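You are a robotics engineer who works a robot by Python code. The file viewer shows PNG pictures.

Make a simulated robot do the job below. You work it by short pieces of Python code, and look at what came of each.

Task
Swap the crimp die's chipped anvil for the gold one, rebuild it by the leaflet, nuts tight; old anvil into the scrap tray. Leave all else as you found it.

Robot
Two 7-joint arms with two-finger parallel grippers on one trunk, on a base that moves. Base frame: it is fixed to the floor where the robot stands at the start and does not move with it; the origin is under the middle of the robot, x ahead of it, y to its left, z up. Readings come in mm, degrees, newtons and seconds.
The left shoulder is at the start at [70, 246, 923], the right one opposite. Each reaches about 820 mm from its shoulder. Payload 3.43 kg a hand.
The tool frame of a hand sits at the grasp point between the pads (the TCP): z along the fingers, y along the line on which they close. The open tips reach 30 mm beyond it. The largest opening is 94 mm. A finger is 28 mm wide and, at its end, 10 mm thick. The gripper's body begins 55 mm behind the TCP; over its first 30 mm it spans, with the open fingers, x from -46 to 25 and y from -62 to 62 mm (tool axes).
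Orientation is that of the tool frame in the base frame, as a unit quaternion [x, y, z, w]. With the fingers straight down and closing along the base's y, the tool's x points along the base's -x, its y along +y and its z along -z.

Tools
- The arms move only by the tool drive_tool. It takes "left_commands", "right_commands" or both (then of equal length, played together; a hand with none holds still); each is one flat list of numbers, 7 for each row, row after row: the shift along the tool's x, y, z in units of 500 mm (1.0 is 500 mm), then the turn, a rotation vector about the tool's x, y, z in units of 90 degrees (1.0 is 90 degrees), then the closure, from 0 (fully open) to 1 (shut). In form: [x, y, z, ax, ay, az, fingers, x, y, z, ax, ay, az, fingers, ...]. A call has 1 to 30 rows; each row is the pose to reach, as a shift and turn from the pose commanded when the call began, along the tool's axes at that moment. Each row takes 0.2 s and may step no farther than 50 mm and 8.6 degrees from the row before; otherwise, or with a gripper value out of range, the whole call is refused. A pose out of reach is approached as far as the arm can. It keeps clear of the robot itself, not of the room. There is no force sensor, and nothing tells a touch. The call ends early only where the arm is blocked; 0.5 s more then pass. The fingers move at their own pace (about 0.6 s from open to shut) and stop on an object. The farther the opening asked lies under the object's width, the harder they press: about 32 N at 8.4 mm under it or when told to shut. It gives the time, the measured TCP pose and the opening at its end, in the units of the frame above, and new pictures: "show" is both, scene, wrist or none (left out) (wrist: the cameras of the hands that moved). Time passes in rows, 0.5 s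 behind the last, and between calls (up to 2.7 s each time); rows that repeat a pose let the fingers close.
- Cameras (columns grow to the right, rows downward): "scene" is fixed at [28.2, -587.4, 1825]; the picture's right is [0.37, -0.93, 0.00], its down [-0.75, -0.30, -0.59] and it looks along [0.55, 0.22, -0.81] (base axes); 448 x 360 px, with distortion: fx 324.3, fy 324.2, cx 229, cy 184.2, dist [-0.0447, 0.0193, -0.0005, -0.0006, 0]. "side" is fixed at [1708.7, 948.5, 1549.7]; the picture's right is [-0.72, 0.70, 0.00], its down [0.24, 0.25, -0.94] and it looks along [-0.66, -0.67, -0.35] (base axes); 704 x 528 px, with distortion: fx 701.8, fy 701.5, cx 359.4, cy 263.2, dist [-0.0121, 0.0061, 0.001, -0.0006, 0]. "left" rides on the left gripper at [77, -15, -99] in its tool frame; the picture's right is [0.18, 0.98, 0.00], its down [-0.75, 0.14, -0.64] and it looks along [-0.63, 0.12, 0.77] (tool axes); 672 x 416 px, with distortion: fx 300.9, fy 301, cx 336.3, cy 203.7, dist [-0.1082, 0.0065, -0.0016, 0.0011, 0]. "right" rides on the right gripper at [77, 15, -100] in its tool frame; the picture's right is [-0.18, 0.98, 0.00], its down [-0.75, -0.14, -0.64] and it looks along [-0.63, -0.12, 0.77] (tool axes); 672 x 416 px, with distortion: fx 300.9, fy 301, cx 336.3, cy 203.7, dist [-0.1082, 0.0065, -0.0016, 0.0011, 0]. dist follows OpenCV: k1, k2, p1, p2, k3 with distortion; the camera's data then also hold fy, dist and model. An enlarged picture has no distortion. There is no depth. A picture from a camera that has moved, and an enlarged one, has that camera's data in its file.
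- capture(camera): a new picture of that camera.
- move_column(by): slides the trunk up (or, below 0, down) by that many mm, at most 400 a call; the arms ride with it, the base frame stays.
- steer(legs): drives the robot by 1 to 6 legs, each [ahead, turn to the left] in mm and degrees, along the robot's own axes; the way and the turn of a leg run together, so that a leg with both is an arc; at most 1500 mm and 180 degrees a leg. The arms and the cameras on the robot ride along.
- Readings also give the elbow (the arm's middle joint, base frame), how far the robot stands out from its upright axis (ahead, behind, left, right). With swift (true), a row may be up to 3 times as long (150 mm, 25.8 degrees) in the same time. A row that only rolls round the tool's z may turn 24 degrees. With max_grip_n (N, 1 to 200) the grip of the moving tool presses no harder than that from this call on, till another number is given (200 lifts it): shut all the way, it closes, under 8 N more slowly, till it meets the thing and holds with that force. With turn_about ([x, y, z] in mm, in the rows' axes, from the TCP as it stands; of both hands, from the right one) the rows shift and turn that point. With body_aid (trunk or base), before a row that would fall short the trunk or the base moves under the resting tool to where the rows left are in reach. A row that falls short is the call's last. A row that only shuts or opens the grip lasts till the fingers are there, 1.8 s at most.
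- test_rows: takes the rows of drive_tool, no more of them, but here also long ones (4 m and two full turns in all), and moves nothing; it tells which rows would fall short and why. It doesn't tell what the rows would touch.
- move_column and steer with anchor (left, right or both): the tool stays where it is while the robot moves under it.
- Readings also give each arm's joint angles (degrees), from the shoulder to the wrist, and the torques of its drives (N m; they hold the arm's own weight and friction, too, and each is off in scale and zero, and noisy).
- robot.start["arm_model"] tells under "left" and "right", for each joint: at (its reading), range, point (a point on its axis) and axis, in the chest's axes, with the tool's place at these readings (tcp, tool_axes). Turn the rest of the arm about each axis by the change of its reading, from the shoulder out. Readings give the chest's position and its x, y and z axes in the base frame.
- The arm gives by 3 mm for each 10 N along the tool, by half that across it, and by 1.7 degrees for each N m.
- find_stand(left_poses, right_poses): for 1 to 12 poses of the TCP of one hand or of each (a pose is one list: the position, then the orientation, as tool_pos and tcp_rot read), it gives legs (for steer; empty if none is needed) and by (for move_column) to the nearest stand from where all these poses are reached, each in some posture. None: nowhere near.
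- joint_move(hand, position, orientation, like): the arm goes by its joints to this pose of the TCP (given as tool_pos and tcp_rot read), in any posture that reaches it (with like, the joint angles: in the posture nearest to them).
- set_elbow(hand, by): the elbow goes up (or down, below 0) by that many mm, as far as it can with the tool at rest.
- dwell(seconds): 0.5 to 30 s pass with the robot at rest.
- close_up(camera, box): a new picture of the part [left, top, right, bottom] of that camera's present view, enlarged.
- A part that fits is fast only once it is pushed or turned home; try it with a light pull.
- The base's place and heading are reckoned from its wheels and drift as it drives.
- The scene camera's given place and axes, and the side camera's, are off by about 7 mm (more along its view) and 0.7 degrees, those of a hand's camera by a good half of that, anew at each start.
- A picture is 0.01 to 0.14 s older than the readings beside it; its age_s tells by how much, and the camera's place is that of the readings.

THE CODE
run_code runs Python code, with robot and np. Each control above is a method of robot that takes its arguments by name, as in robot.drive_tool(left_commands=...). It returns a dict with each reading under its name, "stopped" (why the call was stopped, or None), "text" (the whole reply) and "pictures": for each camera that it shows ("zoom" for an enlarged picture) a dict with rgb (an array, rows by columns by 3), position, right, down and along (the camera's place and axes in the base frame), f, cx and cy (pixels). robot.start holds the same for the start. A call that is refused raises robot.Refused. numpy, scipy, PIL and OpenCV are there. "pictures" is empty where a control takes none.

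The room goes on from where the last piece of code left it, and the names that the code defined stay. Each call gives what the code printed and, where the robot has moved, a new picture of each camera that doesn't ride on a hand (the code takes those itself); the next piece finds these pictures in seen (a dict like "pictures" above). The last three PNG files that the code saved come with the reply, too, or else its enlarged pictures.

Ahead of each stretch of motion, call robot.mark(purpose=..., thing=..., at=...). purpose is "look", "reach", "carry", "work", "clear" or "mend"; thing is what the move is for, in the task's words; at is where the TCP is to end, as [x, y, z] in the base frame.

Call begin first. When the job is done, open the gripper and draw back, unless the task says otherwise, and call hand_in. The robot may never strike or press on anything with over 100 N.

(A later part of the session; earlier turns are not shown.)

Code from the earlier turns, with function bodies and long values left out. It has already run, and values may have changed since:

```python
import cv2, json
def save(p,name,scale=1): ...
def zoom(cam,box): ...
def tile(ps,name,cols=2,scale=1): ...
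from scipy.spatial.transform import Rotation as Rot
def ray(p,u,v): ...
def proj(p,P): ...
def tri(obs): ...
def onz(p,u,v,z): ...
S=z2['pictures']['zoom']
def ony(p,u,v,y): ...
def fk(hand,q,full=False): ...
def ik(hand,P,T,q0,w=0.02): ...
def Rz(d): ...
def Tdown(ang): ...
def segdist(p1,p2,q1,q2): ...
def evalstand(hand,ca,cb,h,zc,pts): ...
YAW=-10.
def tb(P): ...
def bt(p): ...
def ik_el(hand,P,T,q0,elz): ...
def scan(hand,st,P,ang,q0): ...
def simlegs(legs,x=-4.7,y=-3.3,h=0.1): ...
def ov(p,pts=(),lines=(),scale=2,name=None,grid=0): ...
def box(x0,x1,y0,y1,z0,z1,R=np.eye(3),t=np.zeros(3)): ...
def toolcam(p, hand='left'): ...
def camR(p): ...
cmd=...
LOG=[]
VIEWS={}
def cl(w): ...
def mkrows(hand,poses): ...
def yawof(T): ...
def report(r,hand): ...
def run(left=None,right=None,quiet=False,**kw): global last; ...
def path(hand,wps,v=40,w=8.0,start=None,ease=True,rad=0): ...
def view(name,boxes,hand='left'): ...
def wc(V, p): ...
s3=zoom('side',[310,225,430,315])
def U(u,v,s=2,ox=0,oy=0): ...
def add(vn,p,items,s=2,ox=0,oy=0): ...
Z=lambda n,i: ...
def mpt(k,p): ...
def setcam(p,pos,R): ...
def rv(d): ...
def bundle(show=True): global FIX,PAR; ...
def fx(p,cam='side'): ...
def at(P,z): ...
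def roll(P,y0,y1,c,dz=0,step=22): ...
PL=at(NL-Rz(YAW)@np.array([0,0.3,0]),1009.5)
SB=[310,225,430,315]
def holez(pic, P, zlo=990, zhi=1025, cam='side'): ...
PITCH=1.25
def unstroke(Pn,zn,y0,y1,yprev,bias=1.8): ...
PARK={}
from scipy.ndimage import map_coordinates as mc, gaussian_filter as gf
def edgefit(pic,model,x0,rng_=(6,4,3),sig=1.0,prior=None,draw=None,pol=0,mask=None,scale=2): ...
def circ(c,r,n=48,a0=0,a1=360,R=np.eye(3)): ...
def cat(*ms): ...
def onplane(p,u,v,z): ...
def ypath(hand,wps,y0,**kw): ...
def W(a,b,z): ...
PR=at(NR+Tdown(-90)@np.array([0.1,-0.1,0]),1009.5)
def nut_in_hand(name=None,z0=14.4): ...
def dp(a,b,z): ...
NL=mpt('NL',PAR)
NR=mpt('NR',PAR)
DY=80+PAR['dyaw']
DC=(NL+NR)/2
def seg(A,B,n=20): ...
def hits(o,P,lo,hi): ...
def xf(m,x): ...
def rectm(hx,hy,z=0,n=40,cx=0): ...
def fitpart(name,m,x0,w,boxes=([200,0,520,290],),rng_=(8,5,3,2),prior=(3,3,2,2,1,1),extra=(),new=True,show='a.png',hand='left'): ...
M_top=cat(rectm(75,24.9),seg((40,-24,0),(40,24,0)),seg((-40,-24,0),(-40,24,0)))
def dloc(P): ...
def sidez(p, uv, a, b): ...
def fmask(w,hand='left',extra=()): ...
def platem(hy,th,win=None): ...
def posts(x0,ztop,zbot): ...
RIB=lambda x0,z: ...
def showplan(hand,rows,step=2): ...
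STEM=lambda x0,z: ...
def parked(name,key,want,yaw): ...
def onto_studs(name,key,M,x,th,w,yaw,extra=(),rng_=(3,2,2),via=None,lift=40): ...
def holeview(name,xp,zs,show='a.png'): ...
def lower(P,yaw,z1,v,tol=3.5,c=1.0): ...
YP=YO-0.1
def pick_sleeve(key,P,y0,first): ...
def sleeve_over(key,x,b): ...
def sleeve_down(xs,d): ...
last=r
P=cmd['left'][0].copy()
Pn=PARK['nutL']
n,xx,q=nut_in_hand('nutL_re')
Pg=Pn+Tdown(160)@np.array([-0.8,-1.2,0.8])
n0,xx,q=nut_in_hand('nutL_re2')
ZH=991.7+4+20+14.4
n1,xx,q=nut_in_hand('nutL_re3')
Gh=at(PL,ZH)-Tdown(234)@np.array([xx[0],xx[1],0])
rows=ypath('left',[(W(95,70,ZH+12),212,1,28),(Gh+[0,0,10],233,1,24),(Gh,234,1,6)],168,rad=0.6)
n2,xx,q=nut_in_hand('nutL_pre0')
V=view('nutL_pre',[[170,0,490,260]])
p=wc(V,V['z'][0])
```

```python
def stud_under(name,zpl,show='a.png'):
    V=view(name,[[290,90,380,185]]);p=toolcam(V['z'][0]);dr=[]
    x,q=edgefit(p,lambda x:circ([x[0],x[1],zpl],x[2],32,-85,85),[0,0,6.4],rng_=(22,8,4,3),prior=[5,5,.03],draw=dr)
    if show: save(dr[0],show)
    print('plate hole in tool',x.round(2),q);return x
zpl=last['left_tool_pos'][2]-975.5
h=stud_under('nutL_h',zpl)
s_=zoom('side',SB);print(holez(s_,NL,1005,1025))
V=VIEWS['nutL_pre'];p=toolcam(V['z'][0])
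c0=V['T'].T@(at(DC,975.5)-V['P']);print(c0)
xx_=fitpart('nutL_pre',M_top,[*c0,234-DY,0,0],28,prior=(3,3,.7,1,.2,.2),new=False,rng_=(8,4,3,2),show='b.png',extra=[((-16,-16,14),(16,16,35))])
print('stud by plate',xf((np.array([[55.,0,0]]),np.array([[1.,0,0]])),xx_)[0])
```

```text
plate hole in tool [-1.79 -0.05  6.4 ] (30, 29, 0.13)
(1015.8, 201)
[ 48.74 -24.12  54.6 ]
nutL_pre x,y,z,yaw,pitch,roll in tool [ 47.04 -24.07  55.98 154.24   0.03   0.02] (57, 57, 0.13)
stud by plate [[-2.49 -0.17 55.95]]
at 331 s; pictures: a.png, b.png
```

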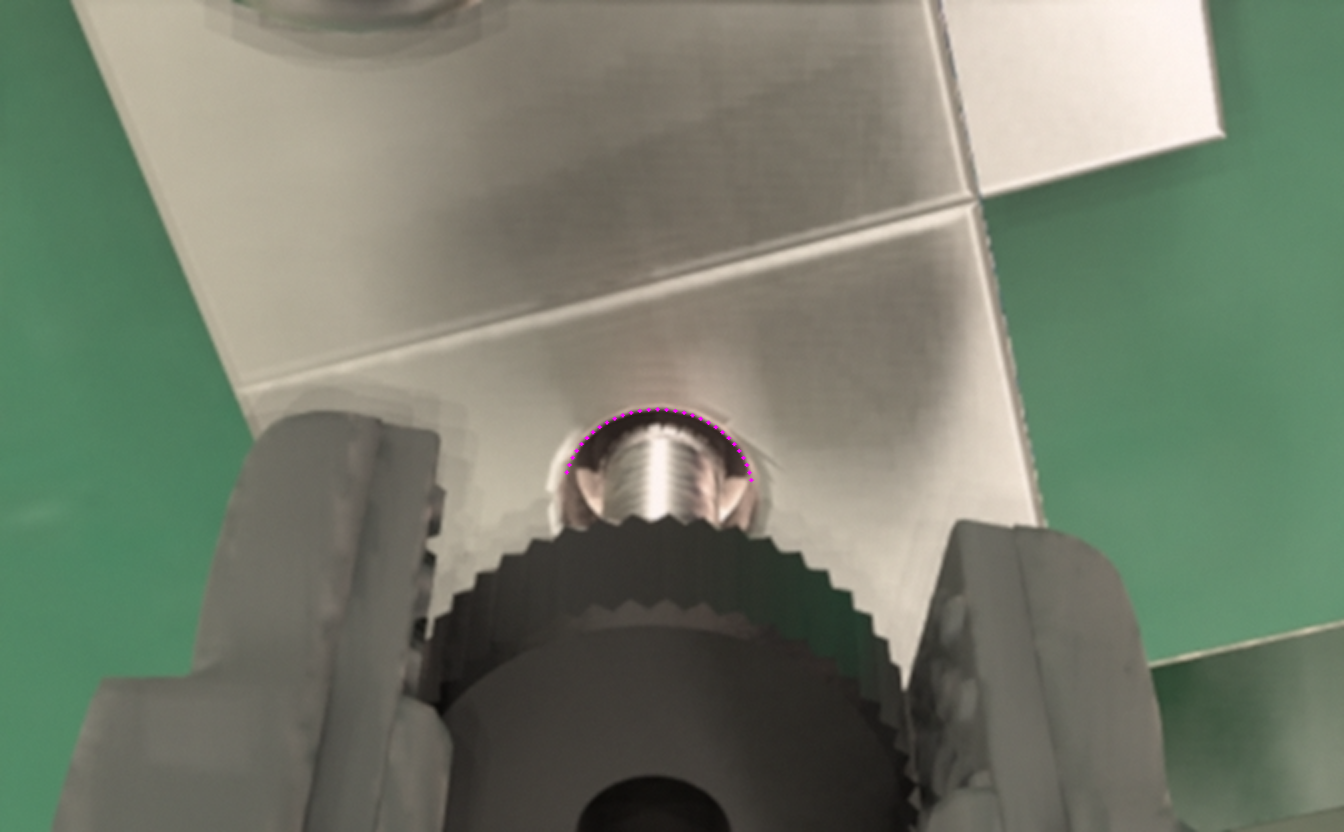

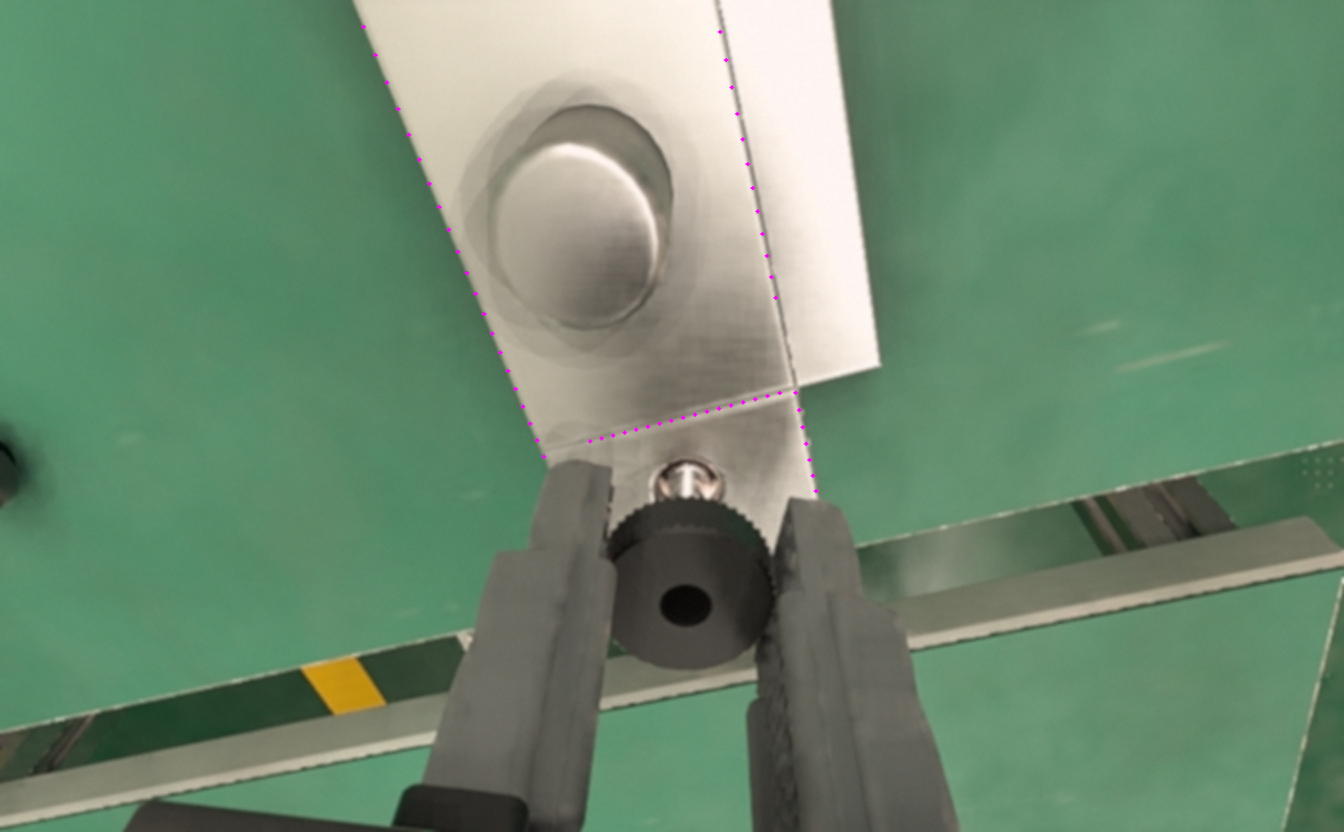

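```python
Pi=Gh+Tdown(234)@np.array([-0.9,0,0])
run([(at(Pi,z),Tdown(234),1.0) for z in (1028.5,1026,1023,1020,1017,1015,1013.8)])
n3,xx,q=nut_in_hand('nutL_in');print(n3,xx,q)
s1=zoom('side',SB);hz=holez(s1,NL);print(hz)
tile([s1],'c.png',1,1.5)
assert hz[0]<1001.5
robot.mark(purpose='work',thing='screw the first nut down',at=at(PL,1009.5).round(1).tolist())
Pt=at((Pi+PL)/2,1013.8)
r=run([(Pt,Tdown(234),1.0)]+roll(Pt,234,-90,1.0,dz=-PITCH*324/360,step=22))
n4,xx,q=nut_in_hand('nutL_t1');print(n4,xx,q)
s2_=zoom('side',SB);print(holez(s2_,NL))
tile([s1,s2_],'c.png',2,1.2)
```

```text
left t 332.7 cmd(tb) [   7.4   55.1 1013.8] yaw -126.0 err [-1.  -0.7  0.3] rot err [-0.1  -0.31 -0.1 ] w 28.4
   q [124.8, 80.4, 53.4, 137.0, -56.4, -101.6, 162.2] tau [6.36, -3.58, 7.27, -1.4, -0.32, -0.08, -0.24] elbow [-154.  351. 1236.] chest z 1210.0  
[-1.24  0.06 15.66] [-0.31 -0.09  4.29] (48, 48, 0.01)
(1000.45, 193)
left t 336.5 cmd(tb) [   7.3   55.  1012.7] yaw -90.0 err [-2.3 -0.3  1.8] rot err [-0.08 -0.24 -0.16] w 28.4
   q [109.3, 81.7, 69.7, 137.1, -55.9, -105.4, -160.1] tau [5.78, -0.69, 6.69, -0.24, 0.08, 0.03, -0.19] elbow [-151.  350. 1220.] chest z 1207.3  
[-1.55  0.11 16.08] [-0.32 -0.09  4.28] (46, 46, 0.01)
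(999.35, 64)
at 336 s; pictures: scene, side, c.png
```

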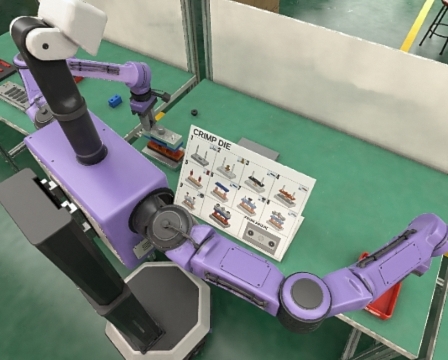

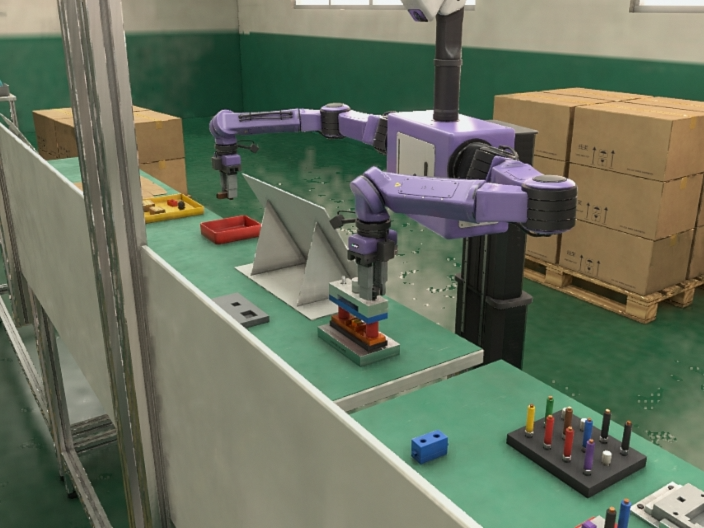

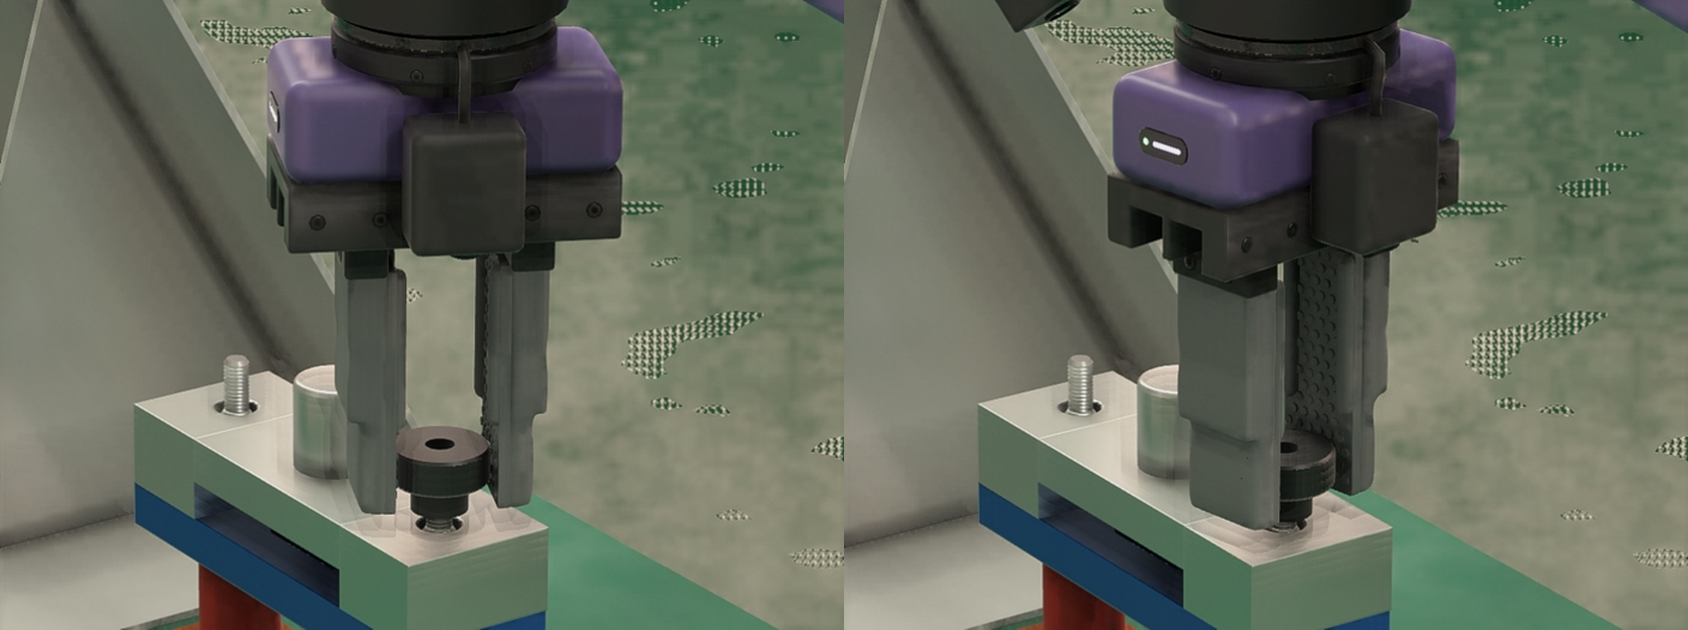

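```python
def back(y0,yprev,zn,N):
    Pc,Tc,_=cmd['left']
    run([(Pc,Tc,cl(40))]+roll(Pc,yprev,y0,cl(40),dz=zn+14.4-Pc[2],step=23.5),quiet=True)
    hz=holez(zoom('side',SB),N);n,xx,q=nut_in_hand('tmp');print('open: nut top',hz,'in tool',xx.round(2));return hz[0]
def turn(Pn,zn,y0,y1,bias=0.8,step=22):
    Pg=at(Pn,zn+14.4);fall=PITCH*(y0-y1)/360
    r=run([(Pg,Tdown(y0),1.0)]+roll(Pg,y0,y1,1.0,dz=-fall-bias,step=step),quiet=True)
    e=np.degrees(Rot.from_matrix(Rot.from_quat(r['left_tcp_rot']).as_matrix()@Tdown(y1).T).as_rotvec())
    print('turned to',y1,'w',r['left_width'],'t7',r['left_joint torques'][6],'rot err',e.round(2),'dz',round(r['left_tool_pos'][2]-cmd['left'][0][2],1))
    return zn-fall
zn=999.3
for k in range(3):
    z_=back(234,-90,zn,NL)
    assert abs(z_-zn)<0.6
    zn=turn(PL,z_,234,-90)
z_=back(234,-90,zn,NL)
tile([s3,zoom('side',SB)],'c.png',2,1.2)
```

```text
open: nut top (999.35, 190) in tool [-0.48 -0.07  4.31]
turned to -90 w 28.7 t7 -0.2 rot err [ 0.   -0.16 -0.08] dz 1.3
open: nut top (998.2, 190) in tool [-1.07 -0.19  4.32]
turned to -90 w 28.7 t7 -0.23 rot err [ 0.16  0.   -0.  ] dz 1.8
open: nut top (997.1, 191) in tool [-1.09 -0.21  4.34]
turned to -90 w 29.0 t7 -0.26 rot err [0.08 0.08 0.16] dz 0.7
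open: nut top (995.95, 189) in tool [-0.61  0.05  4.33]
at 364 s; pictures: scene, side, c.png
```

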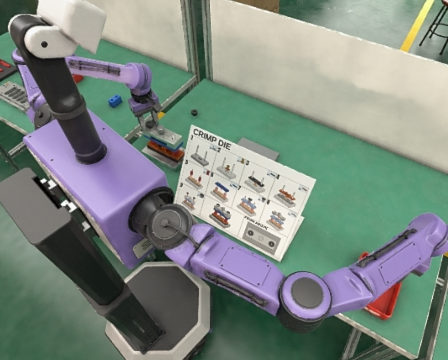

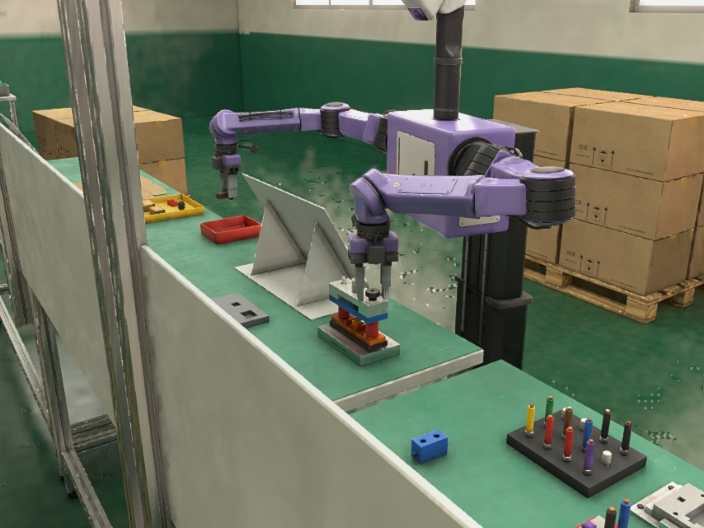

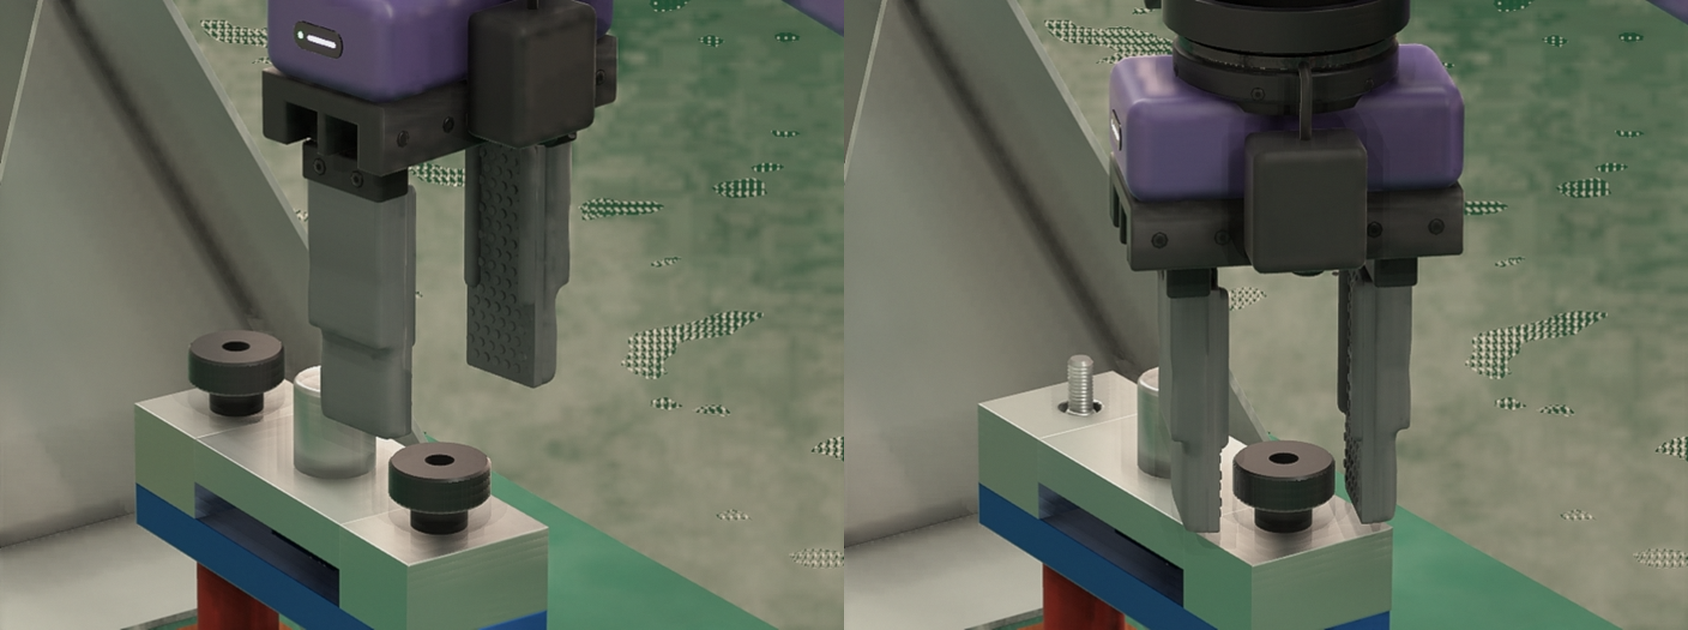

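```python
robot.mark(purpose='work',thing='tighten the first nut',at=at(PL,1009.2).round(1).tolist())
zn=turn(PL,z_,234,14,bias=0.5)
def creep(y,dy,rows=2):
    Pc=cmd['left'][0]
    r=run([(Pc,Tdown(y+dy*k/rows),1.0) for k in range(1,rows+1)],quiet=True)
    e=np.degrees(Rot.from_matrix(Rot.from_quat(r['left_tcp_rot']).as_matrix()@Tdown(y+dy).T).as_rotvec())
    print('yaw',y+dy,'w',r['left_width'],'t7',r['left_joint torques'][6],'rot err',e.round(2),'pos err',(Rz(-YAW)@(np.array(r['left_tool_pos'])-Pc)).round(1))
    return y+dy,r
y=14;ims=[zoom('left',[295,110,385,200])]
while y>-85:
    y,r=creep(y,-20);ims.append(zoom('left',[295,110,385,200]))
    if r['left_joint torques'][6]<-0.42: break
tile(ims,'a.png',3,0.9)
tile([s3,zoom('side',SB)],'c.png',2,1.2)
```

```text
turned to 14 w 28.4 t7 -0.52 rot err [0.11 0.01 0.59] dz 1.3
yaw -6 w 29.0 t7 -0.43 rot err [ 0.11 -0.12  0.04] pos err [-0.8  0.5  0.3]
at 368 s; pictures: scene, side, a.png, c.png
```

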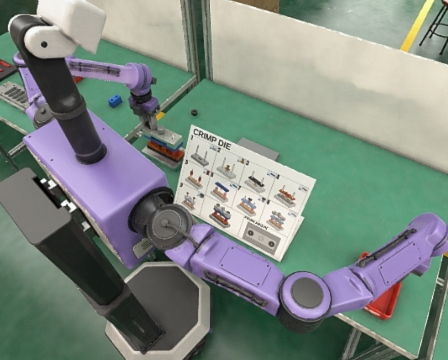

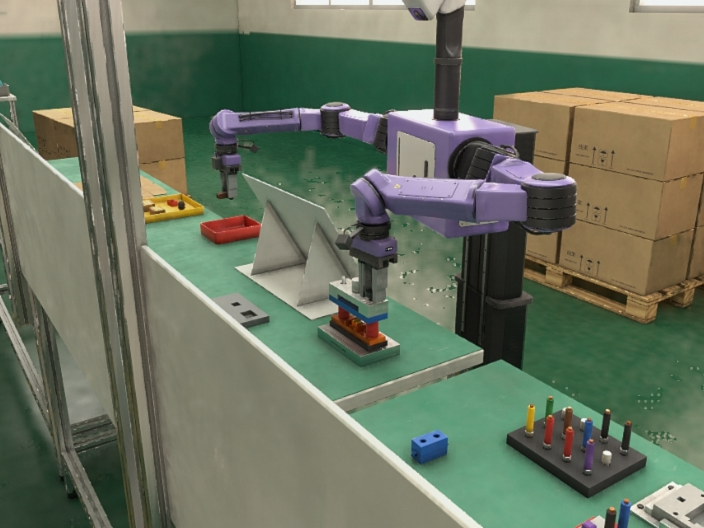

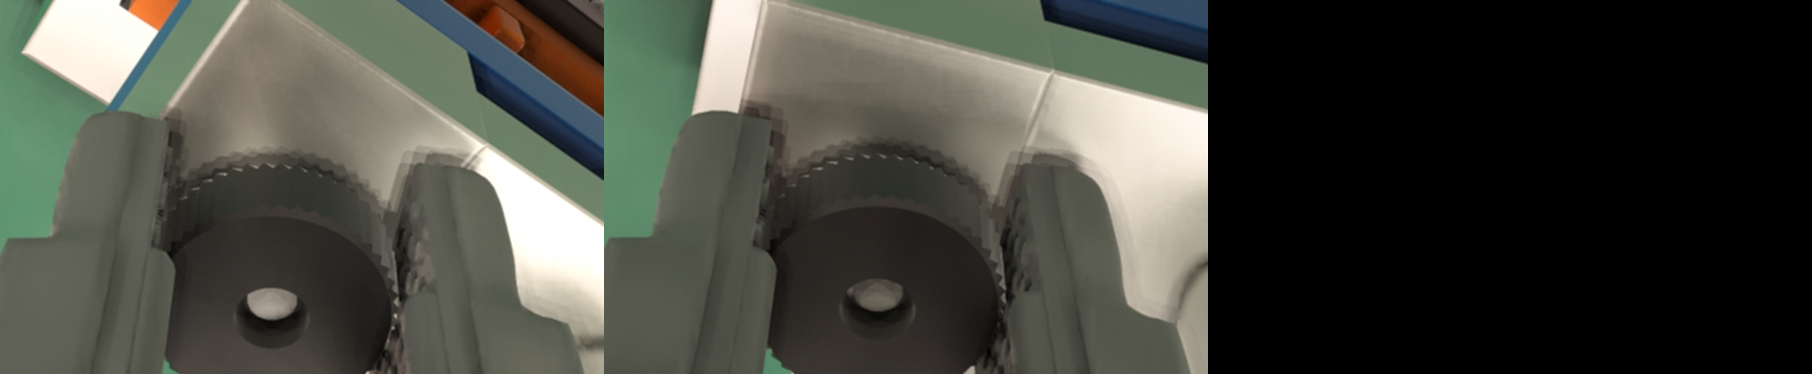

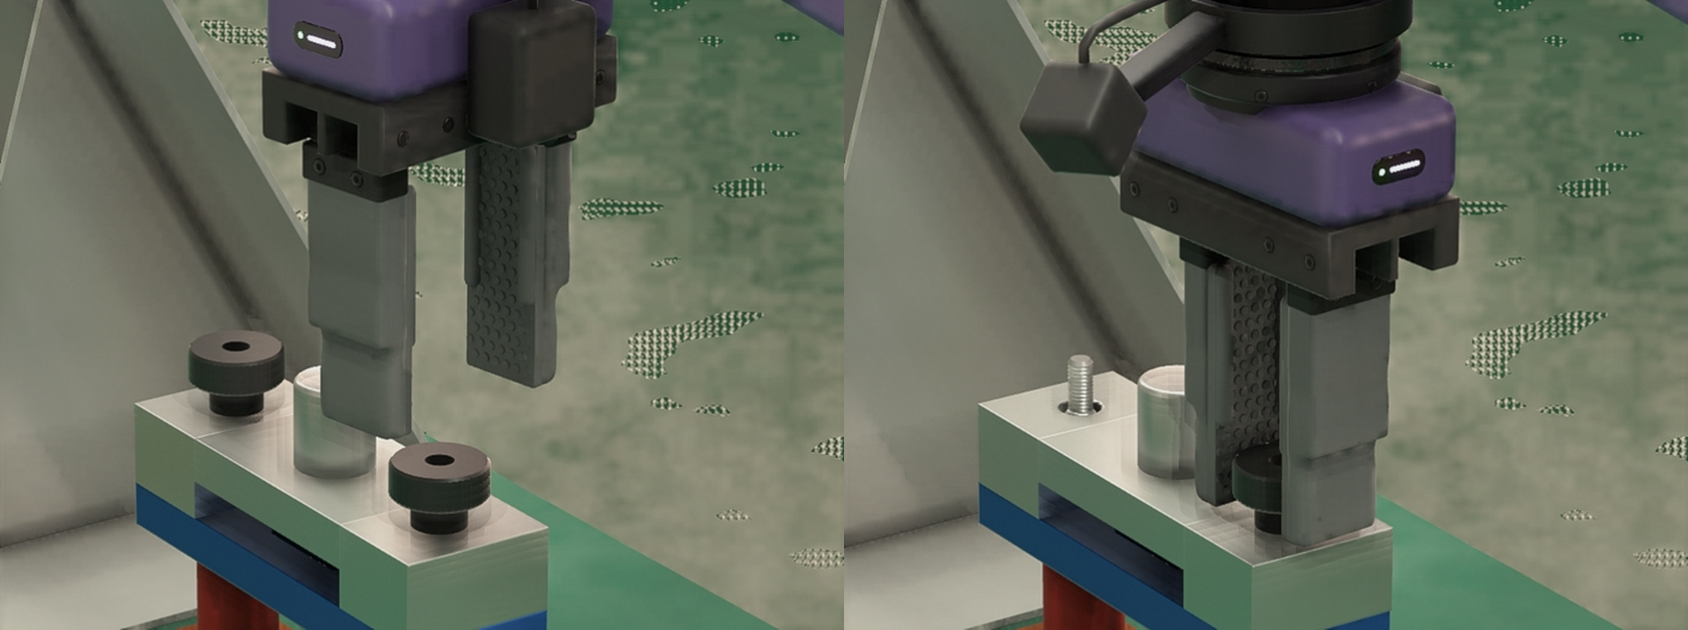

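```python
def knurl(pic,zt_=14.6,show=False,N=None):
    p=toolcam(pic);x,q=edgefit(p,lambda x:circ([x[0],x[1],zt_],x[2],24,-100,100),[0,0,4.3],rng_=(24,8,4,3),prior=[5,5,.03])
    g=np.asarray(pic['rgb']).astype(np.float32).mean(2)
    th=np.radians(np.arange(-55,55,0.25));rs=np.arange(12,19,0.05)
    Q=np.stack([x[0]+rs[:,None]*np.cos(th),x[1]+rs[:,None]*np.sin(th),np.full((len(rs),len(th)),zt_+11)],-1)
    uv=proj(p,Q.reshape(-1,3));I=mc(g,uv[:,::-1].T,order=1).reshape(len(rs),len(th))
    return x,th,rs,I
outs=[]
for im in ims:
    x,th,rs,I=knurl(im);print(x);outs.append({'rgb':np.repeat(np.clip((I[::-1]-20)*2.2,0,255)[...,None],3,2)})
tile(outs,'a.png',1,3)
tile(ims,'b.png',2,1.4)
```

```text
[-0.78 -0.05  4.1 ]
[0.28 0.04 4.29]
at 368 s; pictures: a.png, b.png
```

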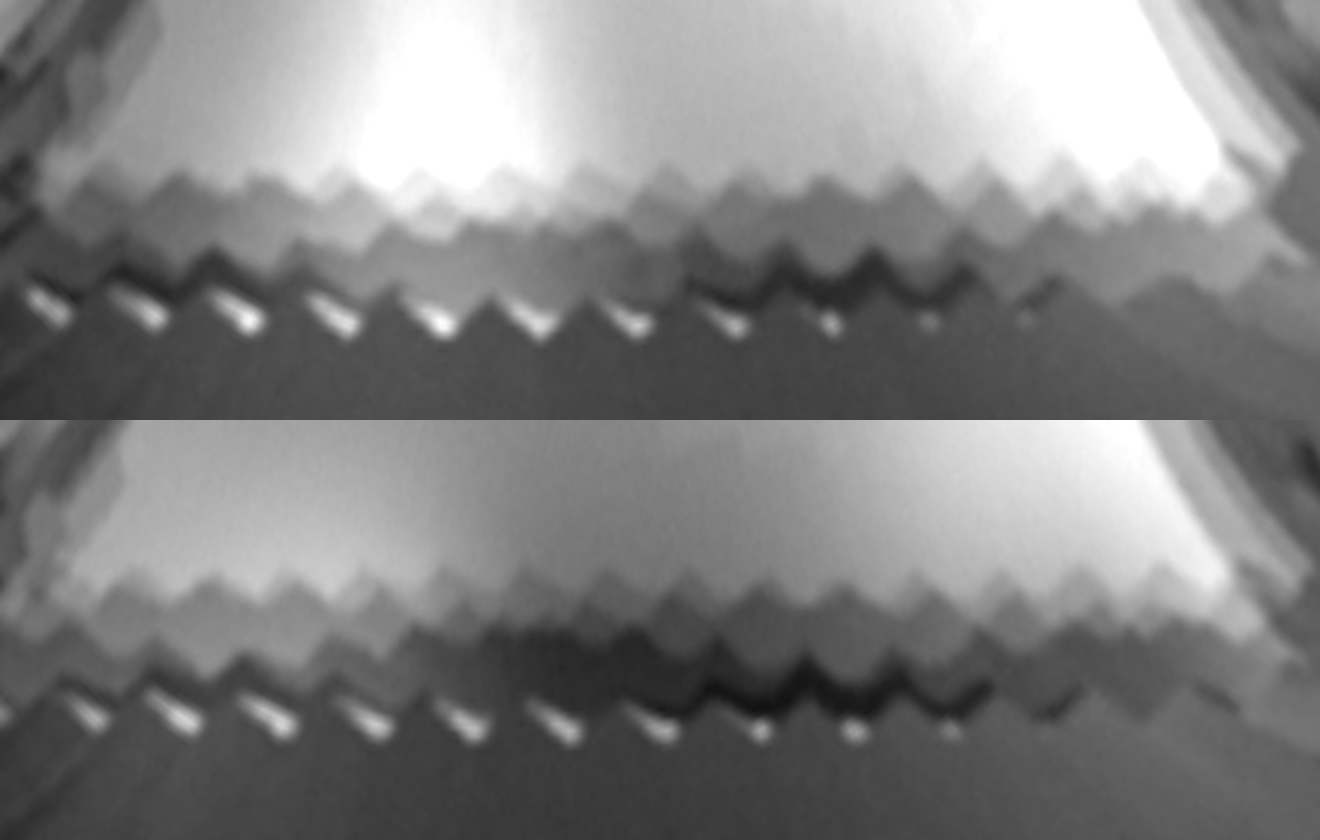

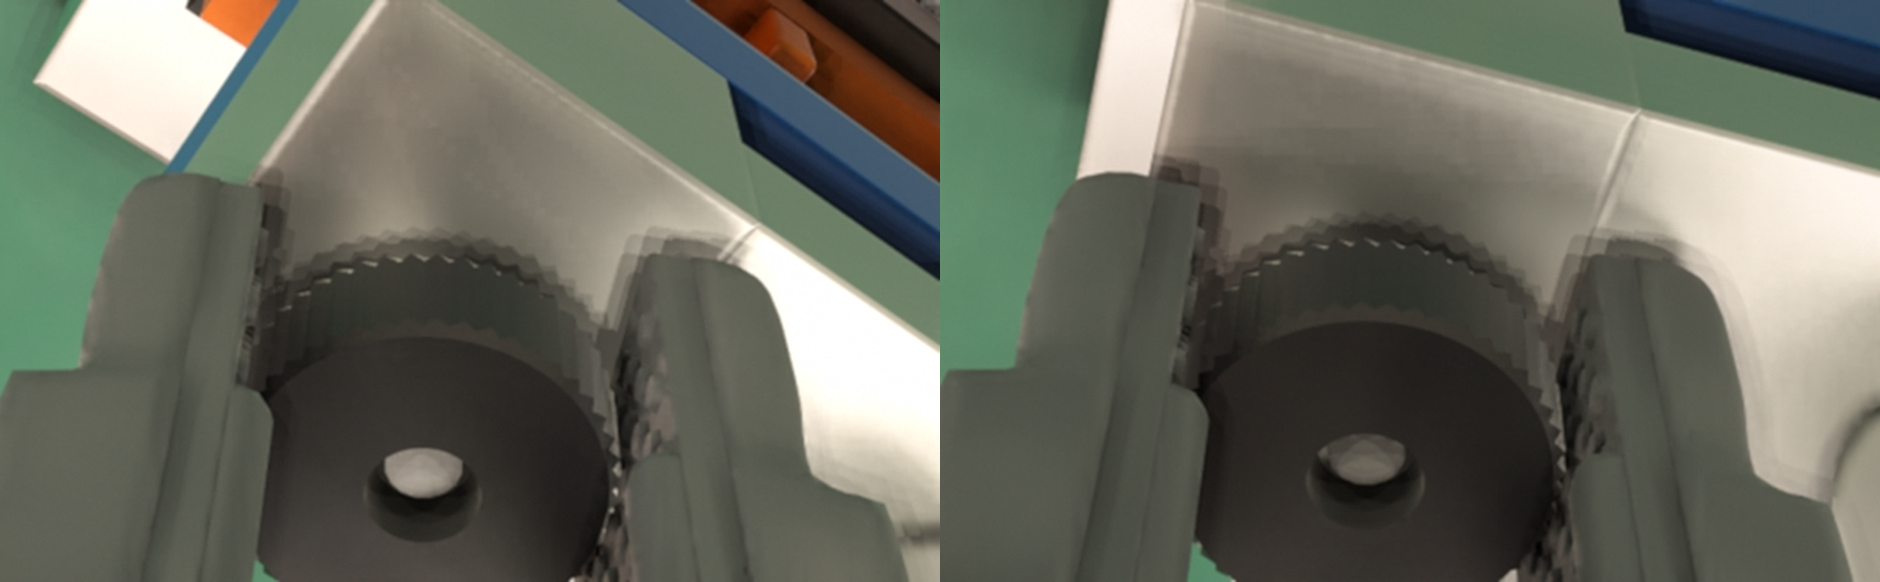

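```python
now=zoom('side',SB)
A_=np.asarray(s3['rgb']).astype(np.float32);B_=np.asarray(now['rgb']).astype(np.float32)
print(A_.shape)
def prof(I,x0,x1,y0,y1): return I[y0:y1,x0:x1].mean(2).mean(1)
def vshift(A_,B_,x0,x1,y0,y1):
    best=[]
    a=A_[y0:y1,x0:x1].mean(2);a=np.diff(gf(a,(1,0.5)),axis=0)
    ds=np.arange(-4,4.01,0.05)
    for d in ds:
        yy,xx=np.mgrid[y0:y1,x0:x1];b=mc(B_.mean(2),[yy+d,xx],order=3);b=np.diff(gf(b,(1,0.5)),axis=0)
        best.append((a*b).sum()/np.sqrt((a*a).sum()*(b*b).sum()))
    k=int(np.argmax(best));return round(ds[k],2),round(best[k],2)
pp=fx(s3);print('px per mm of height',(proj(pp,at(NL,990))-proj(pp,at(NL,1000)))[0,1]/10)
print('nut top edge',vshift(A_,B_,328,346,366,388),'nut lower edge',vshift(A_,B_,326,342,405,428),'plate',vshift(A_,B_,120,300,400,500))
crop=lambda I:{'rgb':cv2.resize(I[350:460,300:430],None,fx=6,fy=6,interpolation=cv2.INTER_CUBIC).clip(0,255)}
tile([crop(A_),crop(B_)],'a.png',2)
```

```text
(525, 704, 3)
px per mm of height 2.646599696223279
nut top edge (np.float64(-1.05), np.float32(0.11)) nut lower edge (np.float64(0.1), np.float32(0.93)) plate (np.float64(0.35), np.float32(0.98))
at 368 s; pictures: a.png
```

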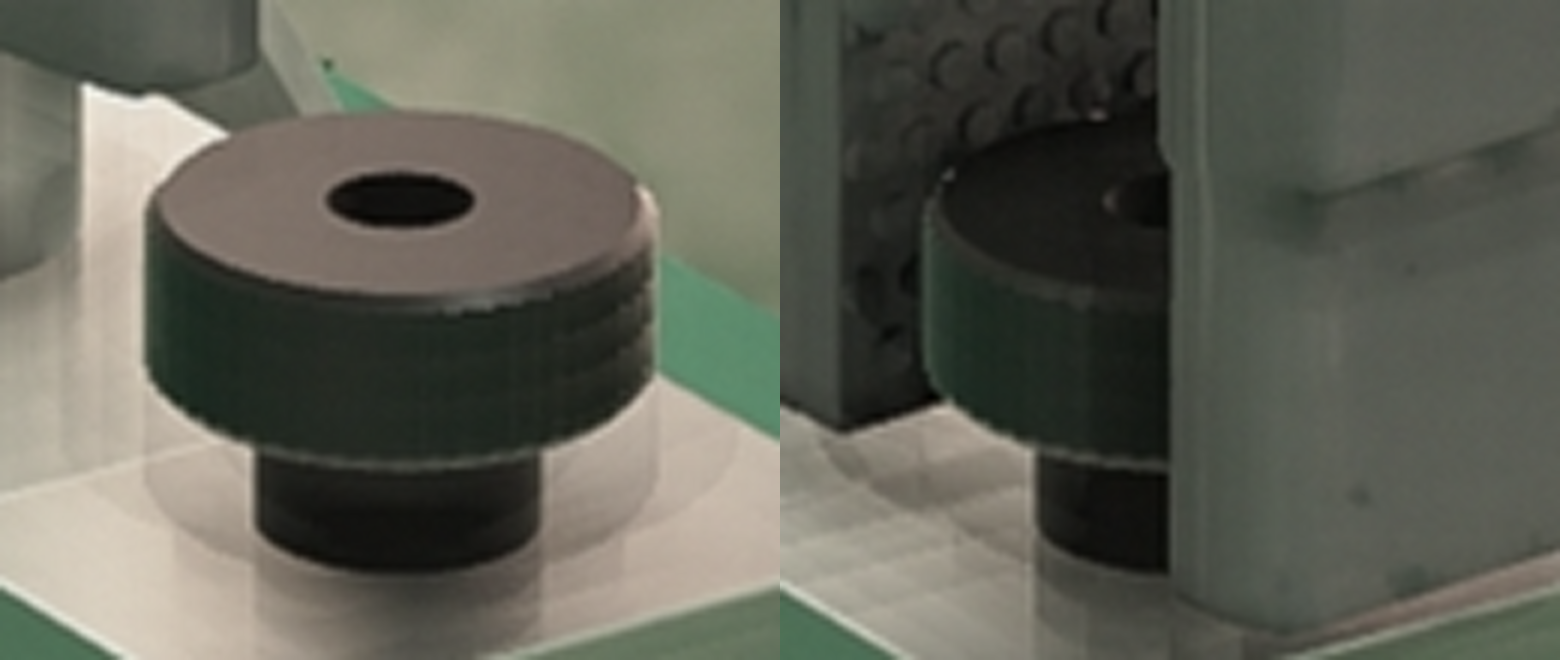

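```python
def phase(pic):
    p=toolcam(pic);x,q=edgefit(p,lambda x:circ([x[0],x[1],14.6],x[2],24,-100,100),[0,0,4.3],rng_=(24,8,4,3),prior=[5,5,.03])
    x,th,rs,I=knurl(pic);b=I[(rs>13.3)&(rs<14.1)].mean(0);b=b-gf(b,30)
    w=np.hanning(len(th));c=(b*w*np.exp(1j*44*th)).sum();return np.degrees(np.angle(c))/44,abs(c)/w.sum(),x,I
ph=[phase(i) for i in ims];yaws=[14.59,-5.96]
for dy in (-20.45,-12.3):
    y,r=creep(y,dy);ims.append(zoom('left',[295,110,385,200]));ph.append(phase(ims[-1]))
    R_=Rot.from_quat(r['left_tcp_rot']).as_matrix();yaws.append(np.degrees(np.arctan2(R_[1,0],R_[0,0])))
for yw_,p_ in zip(yaws,ph): print(round(yw_,2),'phase in hand %.2f'%p_[0],'amp %.1f'%p_[1],'world phase %.2f'%((yw_-p_[0])%(360/44)),p_[2].round(2))
tile([{'rgb':np.repeat(np.clip((p_[3][::-1]-20)*2.2,0,255)[...,None],3,2)} for p_ in ph],'a.png',1,2)
now=zoom('side',SB);B_=np.asarray(now['rgb']).astype(np.float32)
tile([s3,now],'c.png',2,1.2)
```

```text
yaw -26.45 w 28.9 t7 -0.62 rot err [ 0.2  -0.16  0.68] pos err [-0.5  0.7  0.3]
yaw -38.75 w 29.0 t7 -0.47 rot err [ 0.18 -0.18  0.47] pos err [-0.9  0.8  0.2]
14.59 phase in hand -2.29 amp 5.2 world phase 0.51 [-0.78 -0.05  4.1 ]
-5.96 phase in hand 0.24 amp 3.4 world phase 1.98 [0.28 0.04 4.29]
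-25.77 phase in hand 3.57 amp 3.5 world phase 3.39 [-0.05 -0.03  4.29]
-38.28 phase in hand -1.79 amp 3.1 world phase 4.42 [ 0.25 -0.05  4.3 ]
at 370 s; pictures: scene, side, a.png, c.png
```

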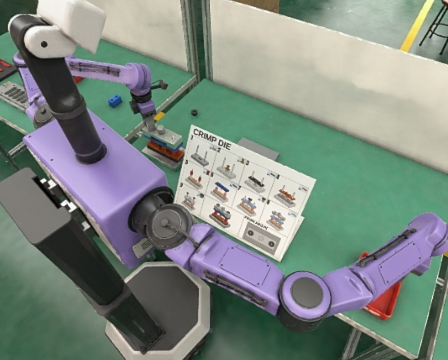

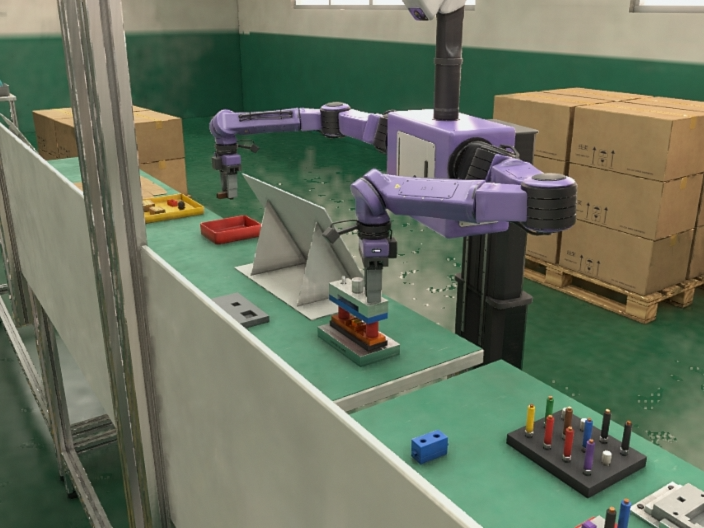

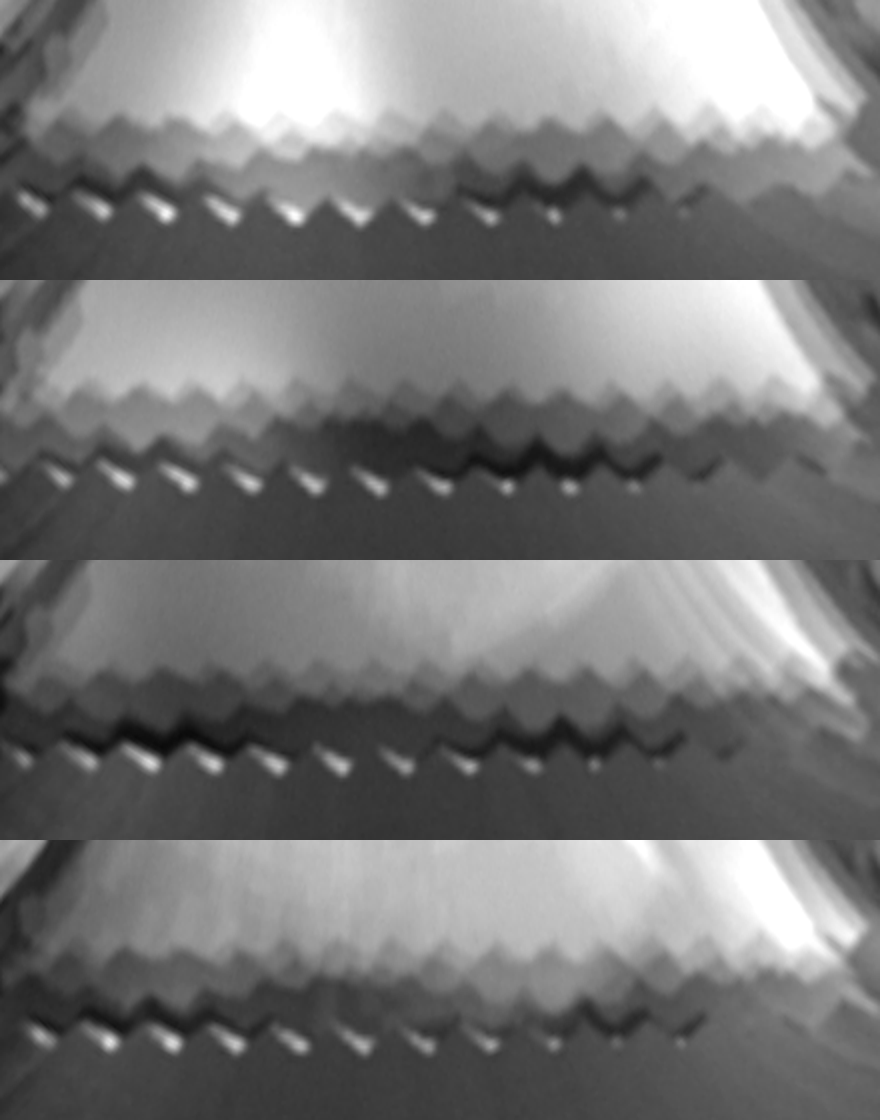

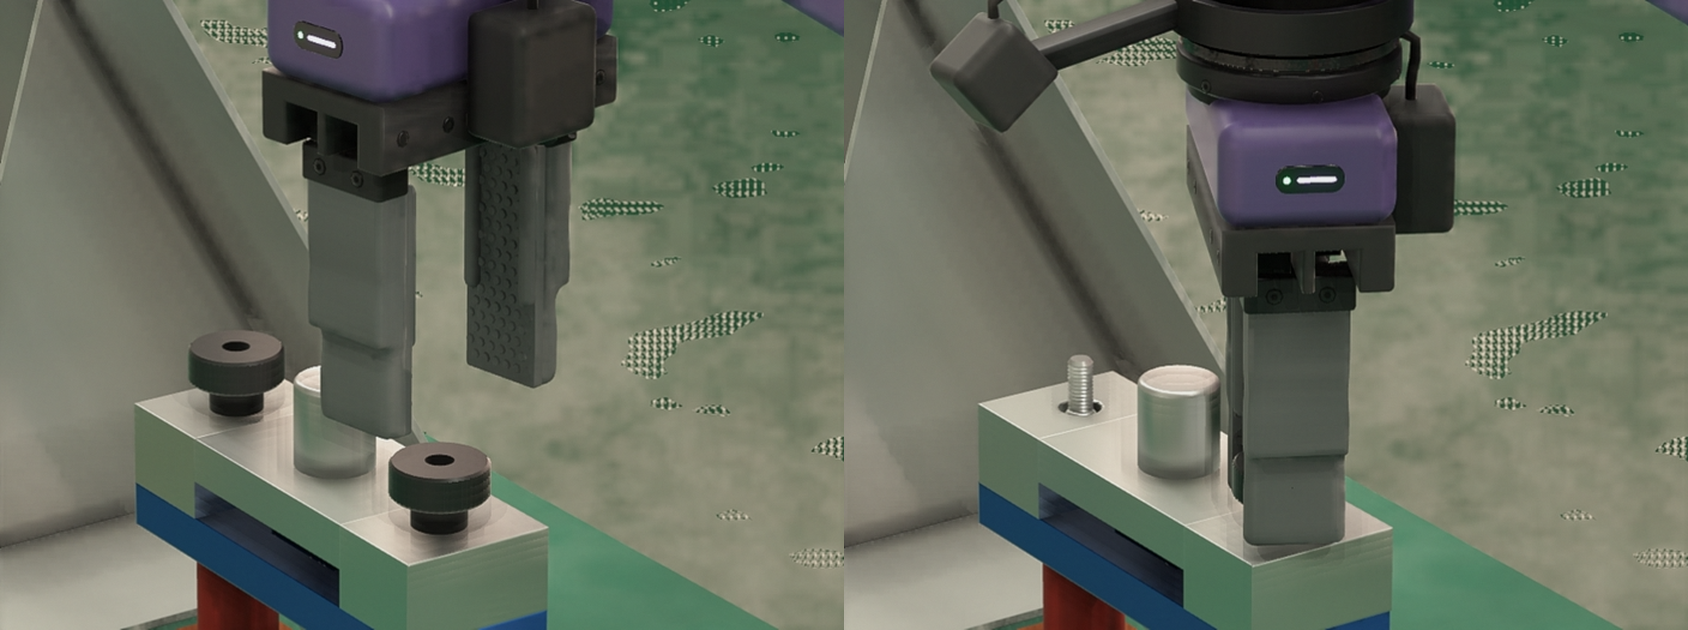

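```python
Pc,Tc,_=cmd['left']
robot.mark(purpose='clear',thing='first nut',at=at(Pc,1044).round(1).tolist())
run([(Pc,Tc,cl(43))]+roll(Pc,y,55,cl(43),dz=1044-Pc[2],step=23.5),quiet=True)
Pn=PARK['nutR']
robot.mark(purpose='reach',thing='second nut',at=Pn.round(1).tolist())
rows=ypath('left',[(W(85,52,1040),82,cl(43)),(at(Pn,925),146,cl(43)),(at(Pn,896),156,cl(43),22),(Pn,160,cl(43),9)],55,rad=0.6)
for P_,T,c in rows: print(tb(P_).round(0),end=' ')
run(rows)
n,xx,q=nut_in_hand('nutR_re');print(n,xx,q)
V=VIEWS['nutR_re'];p=toolcam(V['z'][0])
ov(p,lines=[(a_,b_) for a_,b_ in zip(circ(n,15)[0][:-1],circ(n,15)[0][1:])],name='a.png')
now=zoom('side',SB);print(holez(now,NL),holez(s3,NL))
tile([s3,now],'c.png',2,1.2)
```

```text
Traceback (most recent call last):
  File "code104", line 4, in <module>
    run([(Pc,Tc,cl(43))]+roll(Pc,y,55,cl(43),dz=1044-Pc[2],step=23.5),quiet=True)
    ~~~^^^^^^^^^^^^^^^^^^^^^^^^^^^^^^^^^^^^^^^^^^^^^^^^^^^^^^^^^^^^^^^^^^^^^^^^^^
  File "code14", line 33, in run
    r=robot.drive_tool(**args);last=r
Refused: row 2 steps farther than a row can; nothing moved
at 370 s; pictures: scene, side
```

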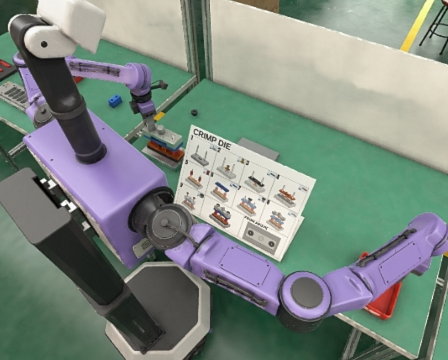

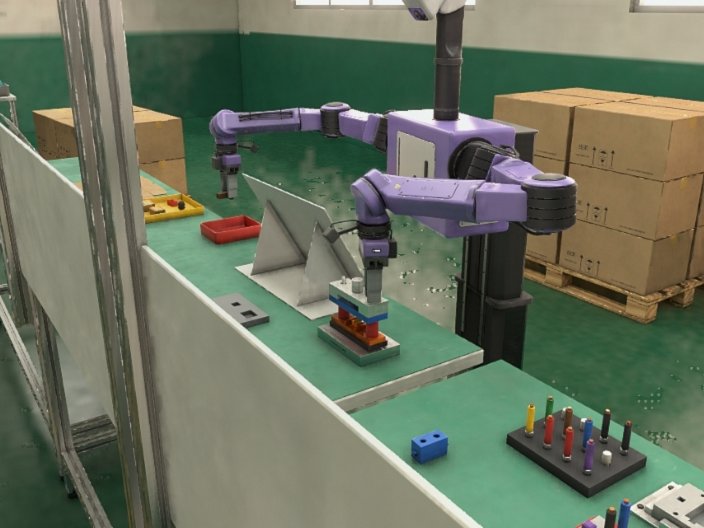

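```python
Pc,Tc,_=cmd['left']
robot.mark(purpose='clear',thing='first nut',at=at(Pc,1044).round(1).tolist())
run([(Pc,Tc,cl(43))],quiet=True)
Pn=PARK['nutR']
robot.mark(purpose='reach',thing='second nut',at=Pn.round(1).tolist())
rows=ypath('left',[(at(Pc,1044),y+16,cl(43),25),(W(85,52,1040),y+42,cl(43)),(at(Pn,925),76,cl(43)),(at(Pn,896),87,cl(43),22),(Pn,90,cl(43),9)],y,rad=0.6,w=8.3)
for P_,T,c in rows: print(tb(P_).round(0),end=' ')
run(rows)
n,xx,q=nut_in_hand('nutR_re');print(n,xx,q)
V=VIEWS['nutR_re'];p=toolcam(V['z'][0])
ov(p,lines=[(a_,b_) for a_,b_ in zip(circ(n,15)[0][:-1],circ(n,15)[0][1:])],name='a.png')
now=zoom('side',SB);print(holez(now,NL),holez(s3,NL))
tile([s3,now],'c.png',2,1.2)
```

```text
[   7.   55. 1018.] [   8.   55. 1035.] [  20.   54. 1043.] [  44.   53. 1042.] [  68.   53. 1041.] [  91.   52. 1036.] [ 111.   51. 1023.] [ 130.   50. 1011.] [150.  49. 998.] [170.  48. 985.] [189.  47. 972.] [209.  47. 960.] [229.  46. 947.] [248.  45. 934.] [261.  44. 918.] [262.  44. 899.] [262.  44. 888.] [262.  44. 884.] left t 375.1 cmd(tb) [262.3  44.2 883.5] yaw 90.0 err [-0.9  0.7  0.3] rot err [ 0.32 -0.32  0.  ] w 42.8
   q [93.2, 38.7, 60.0, 65.6, -53.6, -77.7, -23.0] tau [16.52, 0.57, 7.3, -2.43, -0.09, 0.21, -0.16] elbow [ -10.  196. 1206.] chest z 1206.6  
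[ 0.12 -0.49 15.58] [ 0.98 -0.62  4.3 ] (48, 48, 0.0)
(995.35, 196) (995.4, 188)
at 375 s; pictures: scene, side, a.png, c.png
```

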